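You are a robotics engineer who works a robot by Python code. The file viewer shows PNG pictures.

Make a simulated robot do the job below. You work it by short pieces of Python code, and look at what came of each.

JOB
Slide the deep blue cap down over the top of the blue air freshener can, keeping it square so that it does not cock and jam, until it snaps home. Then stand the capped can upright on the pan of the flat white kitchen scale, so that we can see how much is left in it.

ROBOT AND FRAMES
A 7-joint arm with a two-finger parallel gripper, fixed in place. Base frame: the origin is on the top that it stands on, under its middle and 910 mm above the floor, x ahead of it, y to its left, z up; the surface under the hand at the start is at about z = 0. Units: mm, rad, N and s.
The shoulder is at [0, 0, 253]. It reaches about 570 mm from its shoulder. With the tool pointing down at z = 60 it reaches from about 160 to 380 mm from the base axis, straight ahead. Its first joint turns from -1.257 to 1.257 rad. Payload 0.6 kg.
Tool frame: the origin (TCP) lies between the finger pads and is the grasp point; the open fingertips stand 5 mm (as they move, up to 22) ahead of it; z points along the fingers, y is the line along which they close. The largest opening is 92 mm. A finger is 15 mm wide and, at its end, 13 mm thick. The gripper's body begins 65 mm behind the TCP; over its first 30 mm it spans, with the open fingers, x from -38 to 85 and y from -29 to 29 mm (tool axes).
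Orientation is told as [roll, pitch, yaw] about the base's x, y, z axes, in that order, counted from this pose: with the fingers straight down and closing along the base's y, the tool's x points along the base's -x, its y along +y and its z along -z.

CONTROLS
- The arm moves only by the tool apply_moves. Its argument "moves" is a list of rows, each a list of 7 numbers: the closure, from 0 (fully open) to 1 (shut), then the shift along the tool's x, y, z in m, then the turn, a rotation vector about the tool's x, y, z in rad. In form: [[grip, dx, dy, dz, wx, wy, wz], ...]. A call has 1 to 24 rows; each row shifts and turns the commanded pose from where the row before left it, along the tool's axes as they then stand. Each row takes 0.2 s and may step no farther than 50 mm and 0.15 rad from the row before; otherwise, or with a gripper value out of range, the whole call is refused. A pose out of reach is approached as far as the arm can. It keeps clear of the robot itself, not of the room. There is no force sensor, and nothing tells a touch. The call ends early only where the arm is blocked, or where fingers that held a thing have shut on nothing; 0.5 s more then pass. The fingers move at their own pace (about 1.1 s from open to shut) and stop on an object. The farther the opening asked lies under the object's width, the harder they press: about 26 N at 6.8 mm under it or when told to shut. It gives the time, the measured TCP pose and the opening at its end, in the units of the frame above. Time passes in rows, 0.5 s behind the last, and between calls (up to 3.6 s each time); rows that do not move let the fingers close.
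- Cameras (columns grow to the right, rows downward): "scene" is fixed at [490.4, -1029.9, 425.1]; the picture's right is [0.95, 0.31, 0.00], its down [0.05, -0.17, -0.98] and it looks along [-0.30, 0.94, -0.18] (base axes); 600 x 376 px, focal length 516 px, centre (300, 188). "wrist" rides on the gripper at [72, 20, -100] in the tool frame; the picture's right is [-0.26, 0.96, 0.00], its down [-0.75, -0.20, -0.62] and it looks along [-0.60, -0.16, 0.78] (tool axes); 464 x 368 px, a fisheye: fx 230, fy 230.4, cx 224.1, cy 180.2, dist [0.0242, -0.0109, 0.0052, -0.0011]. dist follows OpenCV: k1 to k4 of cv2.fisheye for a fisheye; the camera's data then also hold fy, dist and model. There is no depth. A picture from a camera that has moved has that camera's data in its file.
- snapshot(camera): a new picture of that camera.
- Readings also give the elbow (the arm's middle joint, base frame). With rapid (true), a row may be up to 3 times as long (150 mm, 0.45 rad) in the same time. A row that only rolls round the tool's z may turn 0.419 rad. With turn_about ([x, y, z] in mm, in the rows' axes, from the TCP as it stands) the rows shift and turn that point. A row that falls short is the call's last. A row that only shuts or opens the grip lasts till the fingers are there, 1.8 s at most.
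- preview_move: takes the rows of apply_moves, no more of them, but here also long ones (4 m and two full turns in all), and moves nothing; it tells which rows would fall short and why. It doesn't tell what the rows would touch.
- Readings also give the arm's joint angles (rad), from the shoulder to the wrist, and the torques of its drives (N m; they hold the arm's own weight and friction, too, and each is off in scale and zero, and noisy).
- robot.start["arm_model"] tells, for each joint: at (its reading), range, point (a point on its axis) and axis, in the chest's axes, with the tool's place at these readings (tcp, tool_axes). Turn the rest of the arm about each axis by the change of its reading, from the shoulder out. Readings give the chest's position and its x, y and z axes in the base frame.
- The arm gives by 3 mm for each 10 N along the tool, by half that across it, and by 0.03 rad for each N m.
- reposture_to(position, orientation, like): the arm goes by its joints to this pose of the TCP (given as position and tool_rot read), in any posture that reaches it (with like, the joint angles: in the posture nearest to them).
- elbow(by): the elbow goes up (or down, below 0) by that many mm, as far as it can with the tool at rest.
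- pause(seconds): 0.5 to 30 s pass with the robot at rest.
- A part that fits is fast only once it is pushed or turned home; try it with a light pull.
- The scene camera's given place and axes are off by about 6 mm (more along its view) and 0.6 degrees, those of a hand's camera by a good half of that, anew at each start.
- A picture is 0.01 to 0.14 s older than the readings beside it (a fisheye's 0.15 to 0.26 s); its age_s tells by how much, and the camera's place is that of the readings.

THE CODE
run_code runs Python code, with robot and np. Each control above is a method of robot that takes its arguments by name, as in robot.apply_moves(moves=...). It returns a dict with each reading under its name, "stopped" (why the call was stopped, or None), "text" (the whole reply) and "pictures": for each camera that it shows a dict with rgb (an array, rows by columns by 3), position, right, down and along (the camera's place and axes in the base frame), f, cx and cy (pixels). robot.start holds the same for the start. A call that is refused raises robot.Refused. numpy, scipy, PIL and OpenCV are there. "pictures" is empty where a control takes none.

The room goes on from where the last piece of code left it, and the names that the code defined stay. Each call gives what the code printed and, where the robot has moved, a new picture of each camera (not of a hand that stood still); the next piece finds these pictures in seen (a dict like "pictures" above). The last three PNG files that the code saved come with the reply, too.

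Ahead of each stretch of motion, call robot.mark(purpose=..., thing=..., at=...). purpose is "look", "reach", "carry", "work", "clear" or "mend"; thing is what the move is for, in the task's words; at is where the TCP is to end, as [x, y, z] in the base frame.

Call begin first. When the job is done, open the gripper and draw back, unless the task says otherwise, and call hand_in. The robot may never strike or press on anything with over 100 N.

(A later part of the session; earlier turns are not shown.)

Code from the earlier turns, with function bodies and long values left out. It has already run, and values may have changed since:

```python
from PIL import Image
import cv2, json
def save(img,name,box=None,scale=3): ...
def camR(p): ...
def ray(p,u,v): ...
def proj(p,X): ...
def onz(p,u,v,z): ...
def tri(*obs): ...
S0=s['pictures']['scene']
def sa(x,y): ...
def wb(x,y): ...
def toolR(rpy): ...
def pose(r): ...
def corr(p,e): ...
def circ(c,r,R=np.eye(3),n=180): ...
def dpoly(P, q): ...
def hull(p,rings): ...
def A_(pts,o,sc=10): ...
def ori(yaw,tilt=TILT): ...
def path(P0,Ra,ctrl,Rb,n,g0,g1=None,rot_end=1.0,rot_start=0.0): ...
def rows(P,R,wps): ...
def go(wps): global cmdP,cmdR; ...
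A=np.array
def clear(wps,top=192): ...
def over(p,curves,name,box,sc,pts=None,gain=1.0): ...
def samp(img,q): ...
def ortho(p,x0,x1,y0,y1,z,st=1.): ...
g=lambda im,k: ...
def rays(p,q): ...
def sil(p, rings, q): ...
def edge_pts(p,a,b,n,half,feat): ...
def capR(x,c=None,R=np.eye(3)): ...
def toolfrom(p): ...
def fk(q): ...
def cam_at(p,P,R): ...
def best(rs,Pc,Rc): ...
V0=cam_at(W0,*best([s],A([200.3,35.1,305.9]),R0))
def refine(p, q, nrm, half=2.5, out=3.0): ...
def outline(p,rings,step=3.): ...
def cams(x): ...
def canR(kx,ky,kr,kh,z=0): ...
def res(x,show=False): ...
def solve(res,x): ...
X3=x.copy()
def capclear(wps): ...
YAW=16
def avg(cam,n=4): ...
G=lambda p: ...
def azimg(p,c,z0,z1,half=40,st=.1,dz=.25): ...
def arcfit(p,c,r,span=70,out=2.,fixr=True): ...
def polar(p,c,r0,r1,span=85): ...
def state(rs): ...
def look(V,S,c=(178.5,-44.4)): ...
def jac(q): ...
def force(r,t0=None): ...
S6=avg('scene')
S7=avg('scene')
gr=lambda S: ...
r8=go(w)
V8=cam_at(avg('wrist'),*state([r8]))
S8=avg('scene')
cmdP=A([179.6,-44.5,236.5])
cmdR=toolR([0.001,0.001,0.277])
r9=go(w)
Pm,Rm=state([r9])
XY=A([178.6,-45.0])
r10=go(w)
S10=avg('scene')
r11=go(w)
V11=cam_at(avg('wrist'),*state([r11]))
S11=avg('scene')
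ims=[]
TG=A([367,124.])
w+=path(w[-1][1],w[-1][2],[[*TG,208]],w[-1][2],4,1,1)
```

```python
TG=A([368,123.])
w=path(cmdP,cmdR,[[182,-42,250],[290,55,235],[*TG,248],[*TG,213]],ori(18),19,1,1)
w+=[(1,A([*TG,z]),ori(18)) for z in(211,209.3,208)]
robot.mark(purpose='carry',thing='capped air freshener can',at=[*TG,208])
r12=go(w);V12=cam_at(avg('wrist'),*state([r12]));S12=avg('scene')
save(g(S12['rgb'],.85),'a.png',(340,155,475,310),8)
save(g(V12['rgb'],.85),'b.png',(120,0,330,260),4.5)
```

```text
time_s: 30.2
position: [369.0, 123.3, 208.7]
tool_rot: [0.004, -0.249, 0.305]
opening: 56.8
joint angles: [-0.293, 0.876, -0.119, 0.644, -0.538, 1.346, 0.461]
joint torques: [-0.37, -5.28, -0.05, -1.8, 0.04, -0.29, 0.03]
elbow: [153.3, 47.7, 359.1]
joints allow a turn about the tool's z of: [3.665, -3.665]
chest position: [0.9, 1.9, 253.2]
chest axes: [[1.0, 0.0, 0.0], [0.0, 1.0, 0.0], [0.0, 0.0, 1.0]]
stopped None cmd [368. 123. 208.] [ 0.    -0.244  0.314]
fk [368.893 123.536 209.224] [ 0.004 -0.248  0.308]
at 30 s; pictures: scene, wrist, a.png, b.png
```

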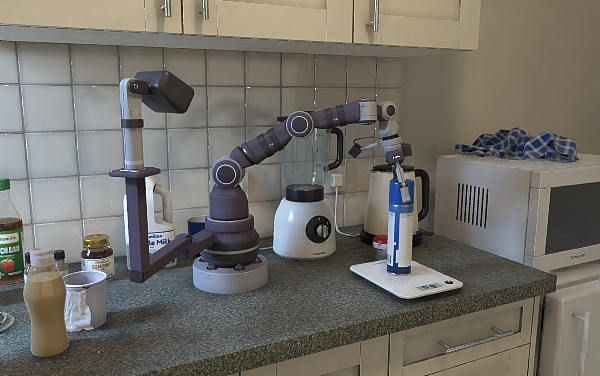

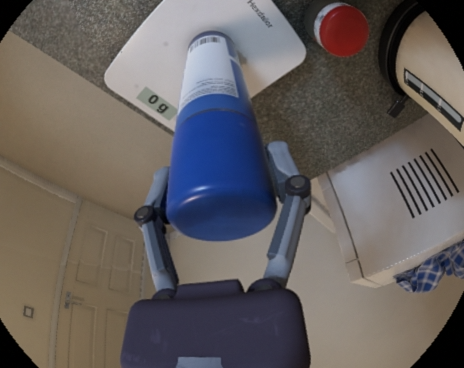

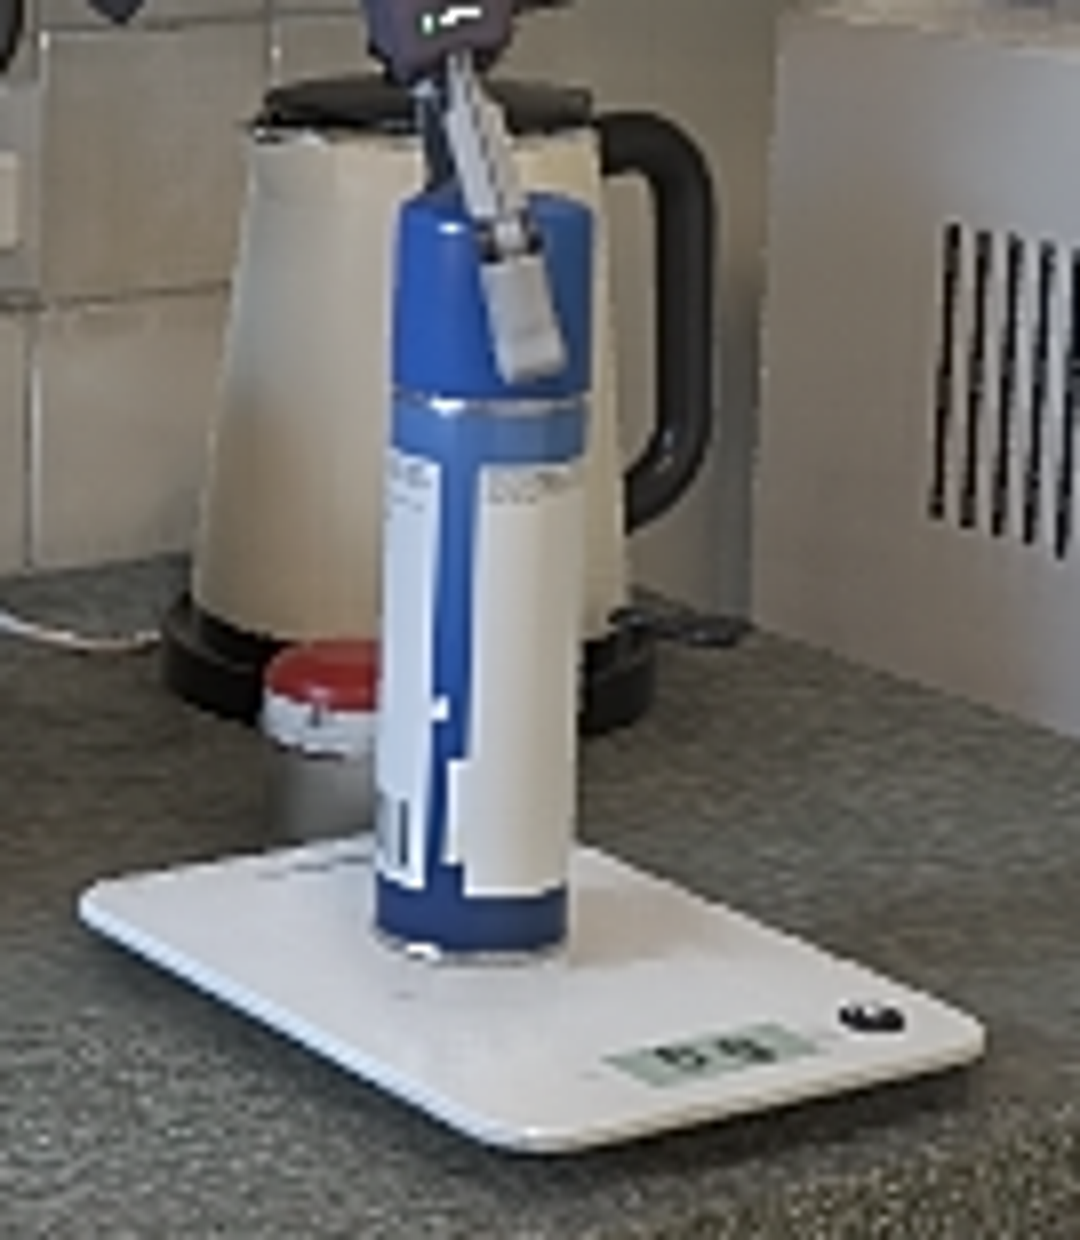

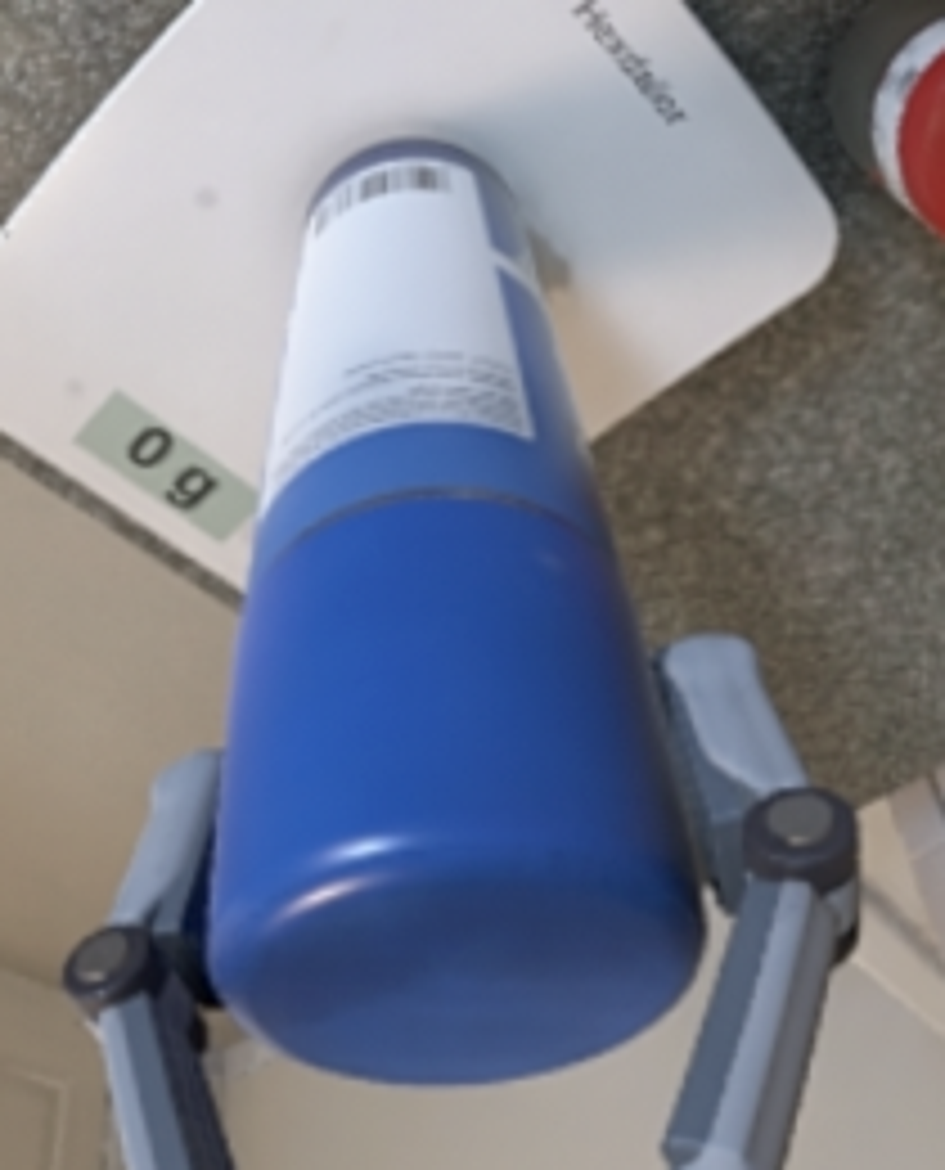

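```python
tau0=A(r12['joint torques'])
r13=go([(1,A([*TG,z]),cmdR) for z in(207,206)]);print(force(r13));V13=cam_at(avg('wrist'),*state([r13]));S13=avg('scene')
save(np.hstack([g(S['rgb'][250:300,375:460],.85) for S in(S12,S13)]),'a.png',None,8)
save(g(V13['rgb'],.85),'b.png',(120,0,330,260),3.5)
```

```text
time_s: 30.8
position: [369.1, 123.6, 208.1]
tool_rot: [0.003, -0.251, 0.305]
opening: 56.8
joint angles: [-0.3, 0.862, -0.14, 0.677, -0.553, 1.321, 0.469]
joint torques: [-0.42, -4.92, -0.07, -1.37, -0.03, -0.14, 0.05]
elbow: [151.3, 43.6, 362.2]
joints allow a turn about the tool's z of: [3.665, -3.665]
chest position: [0.9, 1.9, 253.2]
chest axes: [[1.0, 0.0, 0.0], [0.0, 1.0, 0.0], [0.0, 0.0, 1.0]]
stopped None cmd [368. 123. 206.] [ 0.    -0.244  0.314]
[-1.069 -0.195 -1.096  0.036 -0.026 -0.009]
fk [368.189 123.03  207.916] [ 0.003 -0.25   0.308]
at 31 s; pictures: scene, wrist, a.png, b.png
```

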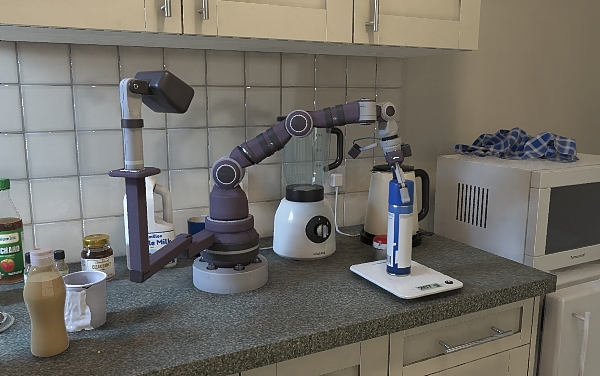

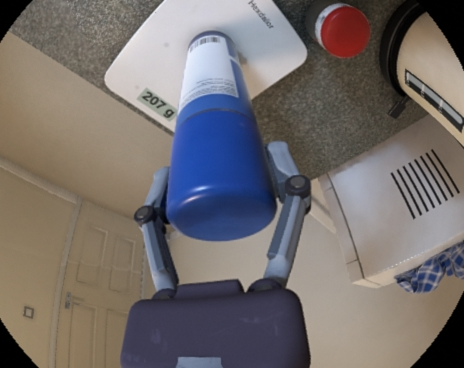

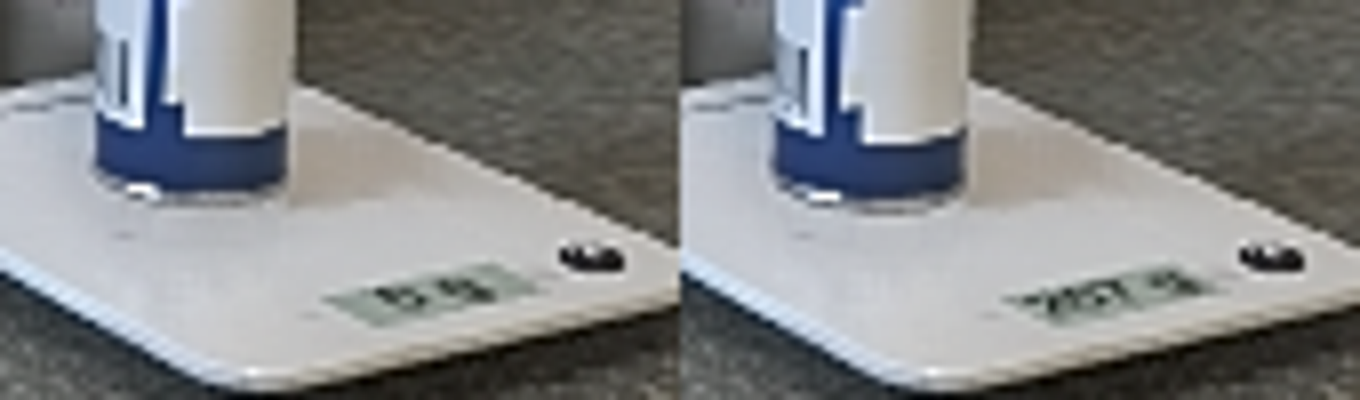

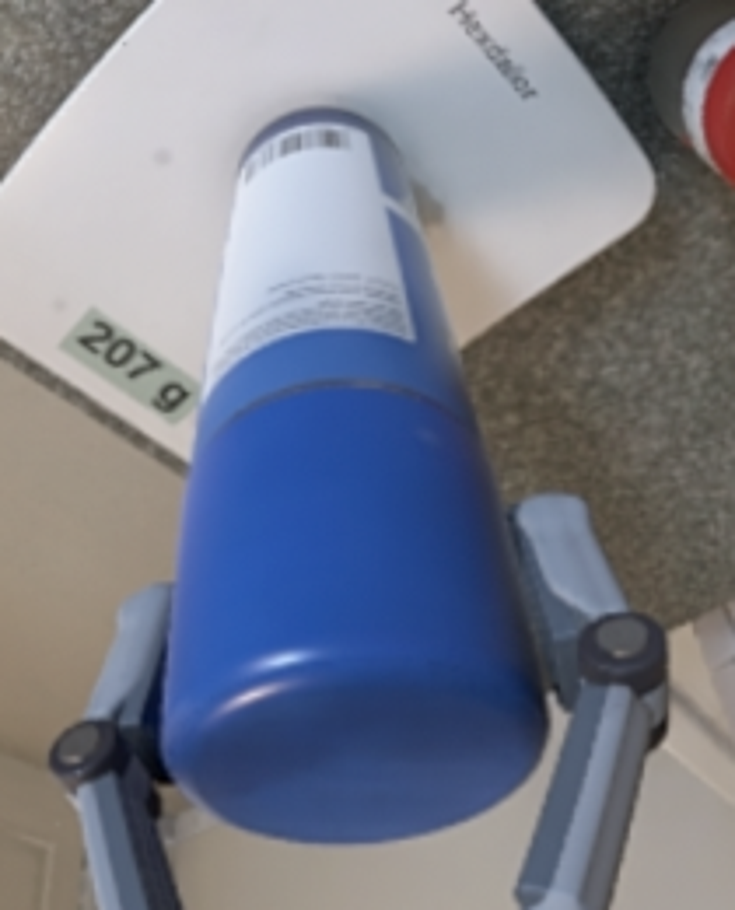

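```python
robot.mark(purpose='clear',thing='capped air freshener can',at=[285,92,285])
w=[(0.15,cmdP.copy(),cmdR)]+path(cmdP,cmdR,[[356,119,258],[285,92,285]],cmdR,8,0.,0.)
r14=go(w);robot.pause(seconds=1.5)
S14=avg('scene');W14=avg('wrist')
save(g(S14['rgb'],.85),'a.png',(340,155,475,310),7)
save(g(W14['rgb'],.85),'b.png',(110,40,340,280),4)
save(np.vstack([S0['rgb'][150:],S14['rgb'][150:]]),'c.png',None,2.4)
```

```text
time_s: 33.5
position: [285.5, 90.9, 286.0]
tool_rot: [0.003, -0.248, 0.316]
opening: 92.3
joint angles: [-0.401, 0.295, -0.302, 1.197, -0.735, 1.367, 0.548]
joint torques: [0.05, -3.2, 0.06, -1.28, 0.02, -0.05, 0.03]
elbow: [75.4, 22.5, 430.0]
joints allow a turn about the tool's z of: [4.189, -4.189]
chest position: [0.9, 1.9, 253.2]
chest axes: [[1.0, 0.0, 0.0], [0.0, 1.0, 0.0], [0.0, 0.0, 1.0]]
stopped None cmd [285.  92. 285.] [ 0.    -0.244  0.314]
at 35 s; pictures: scene, wrist, a.png, b.png, c.png
```

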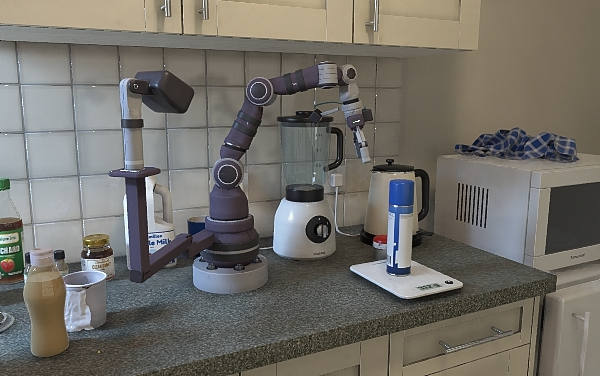

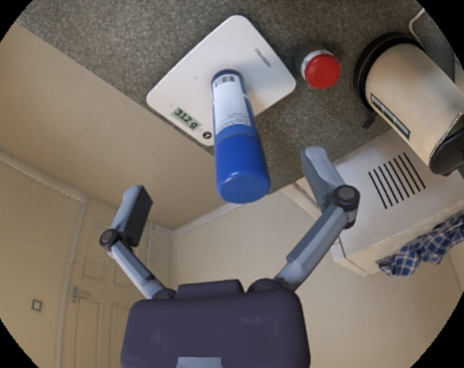

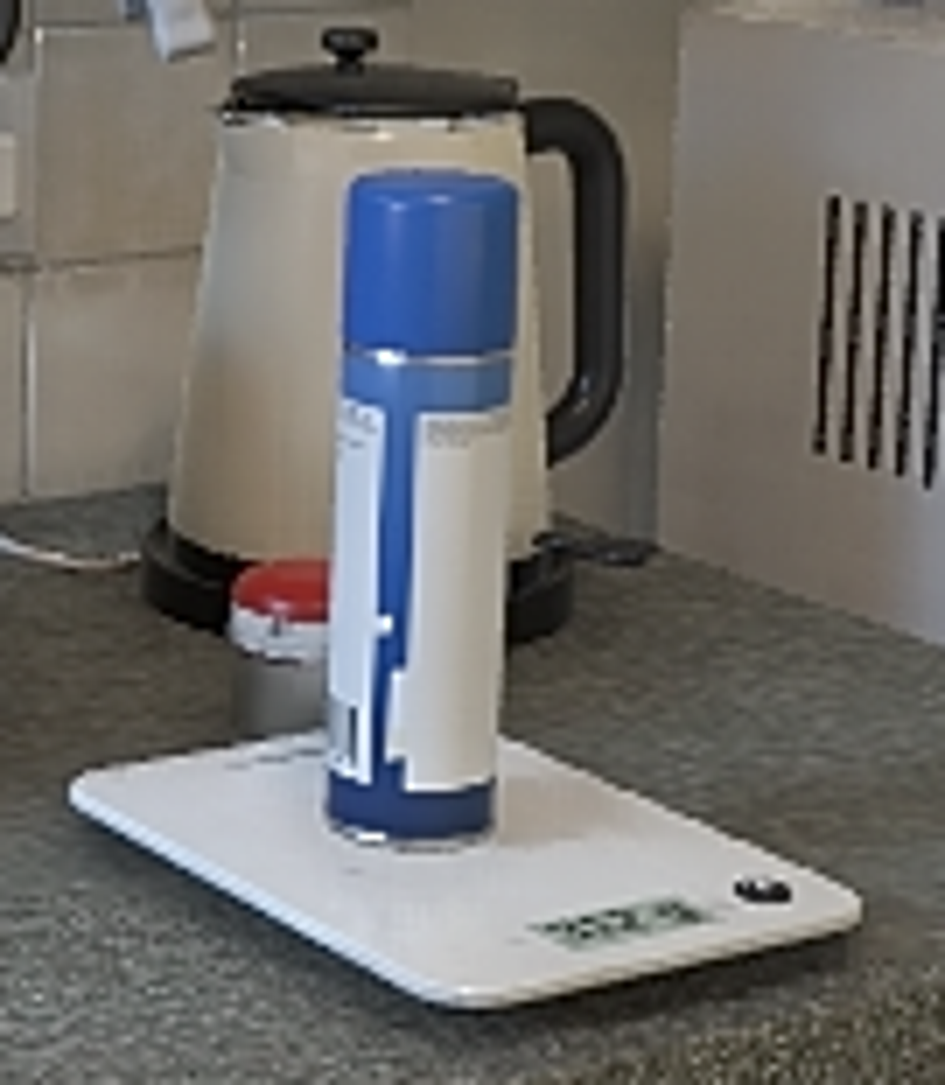

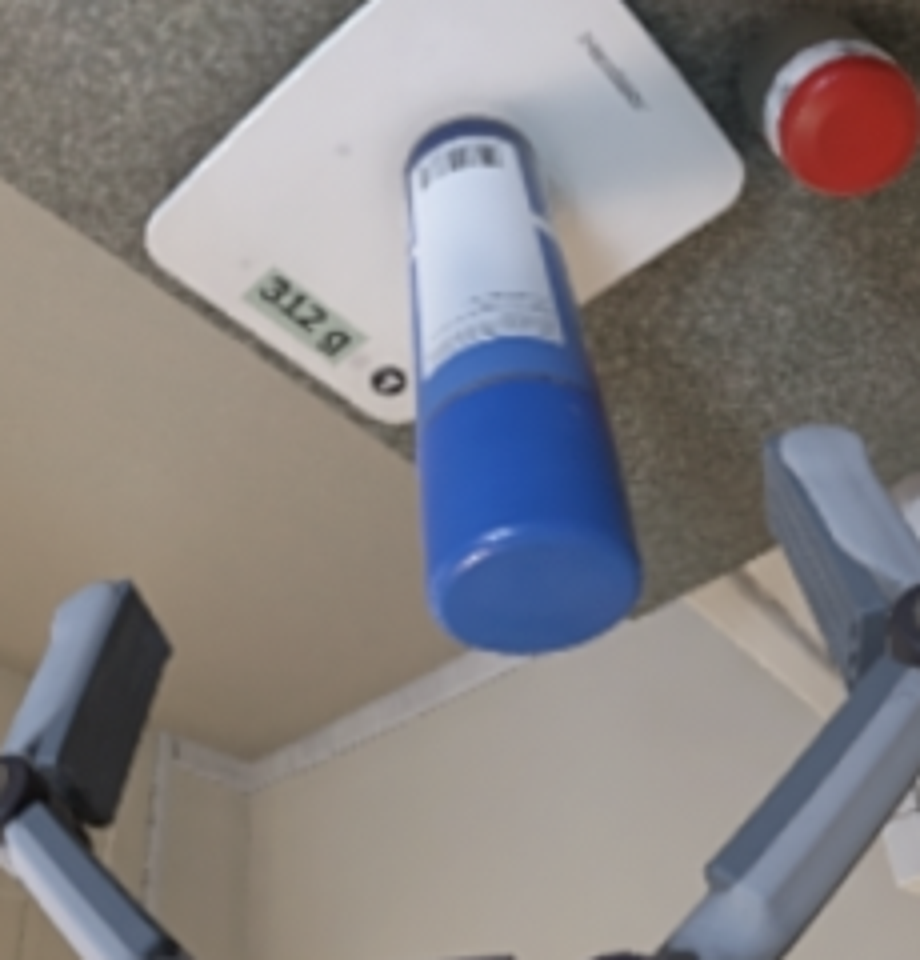

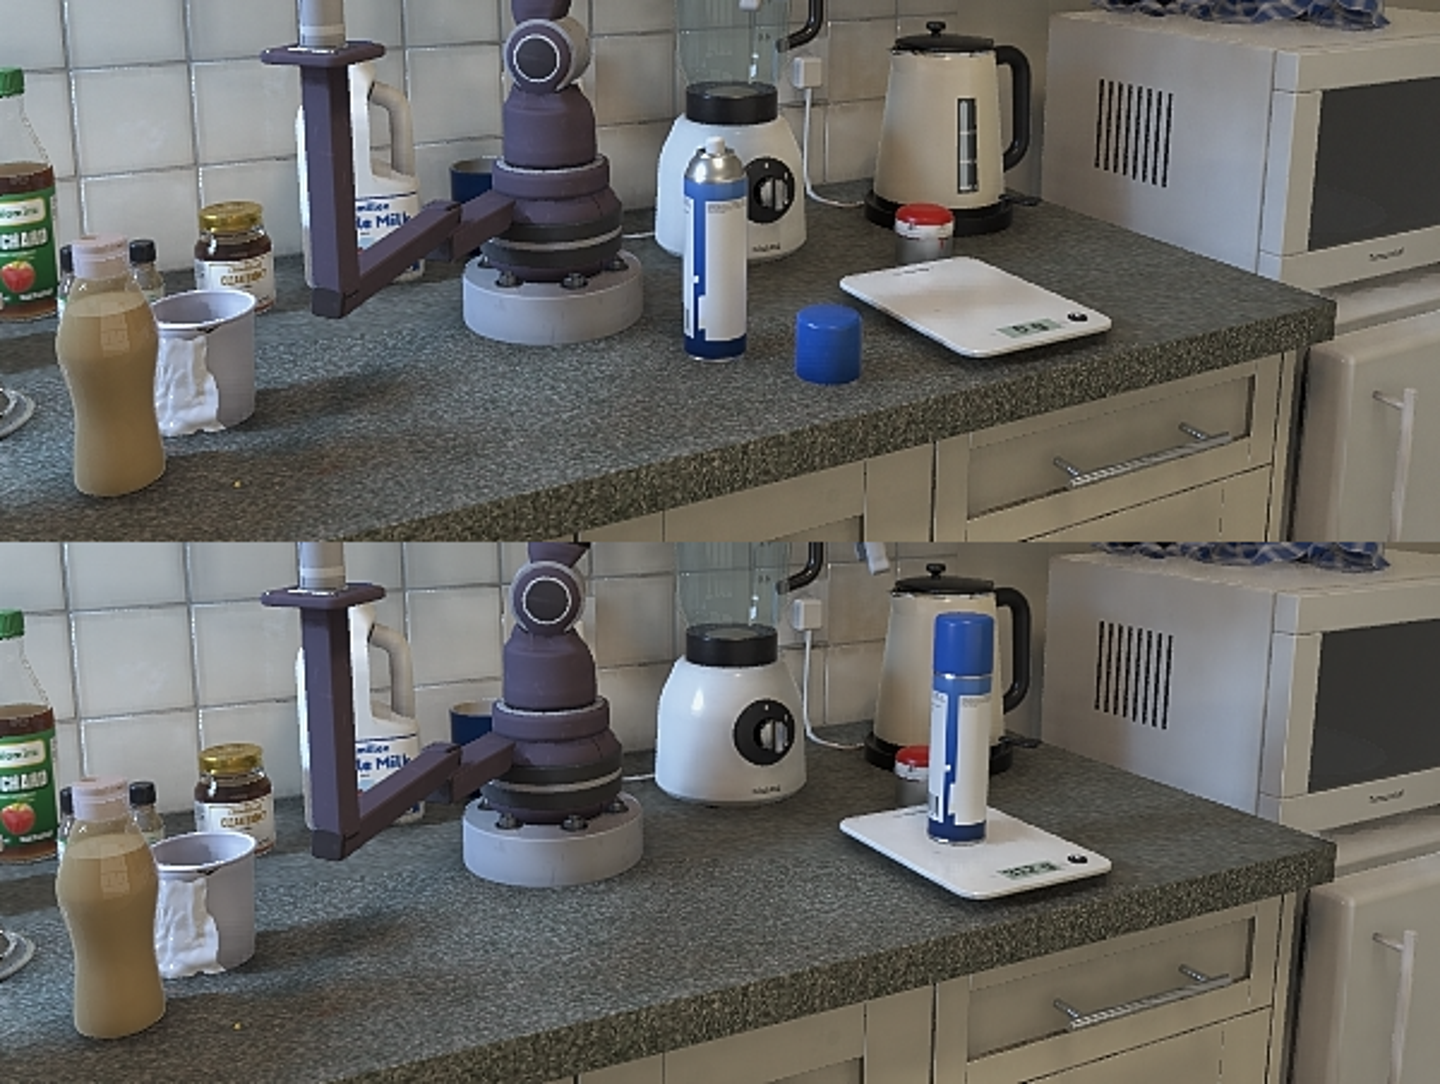

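Request:
hand_in()

```text
Handed in.
```

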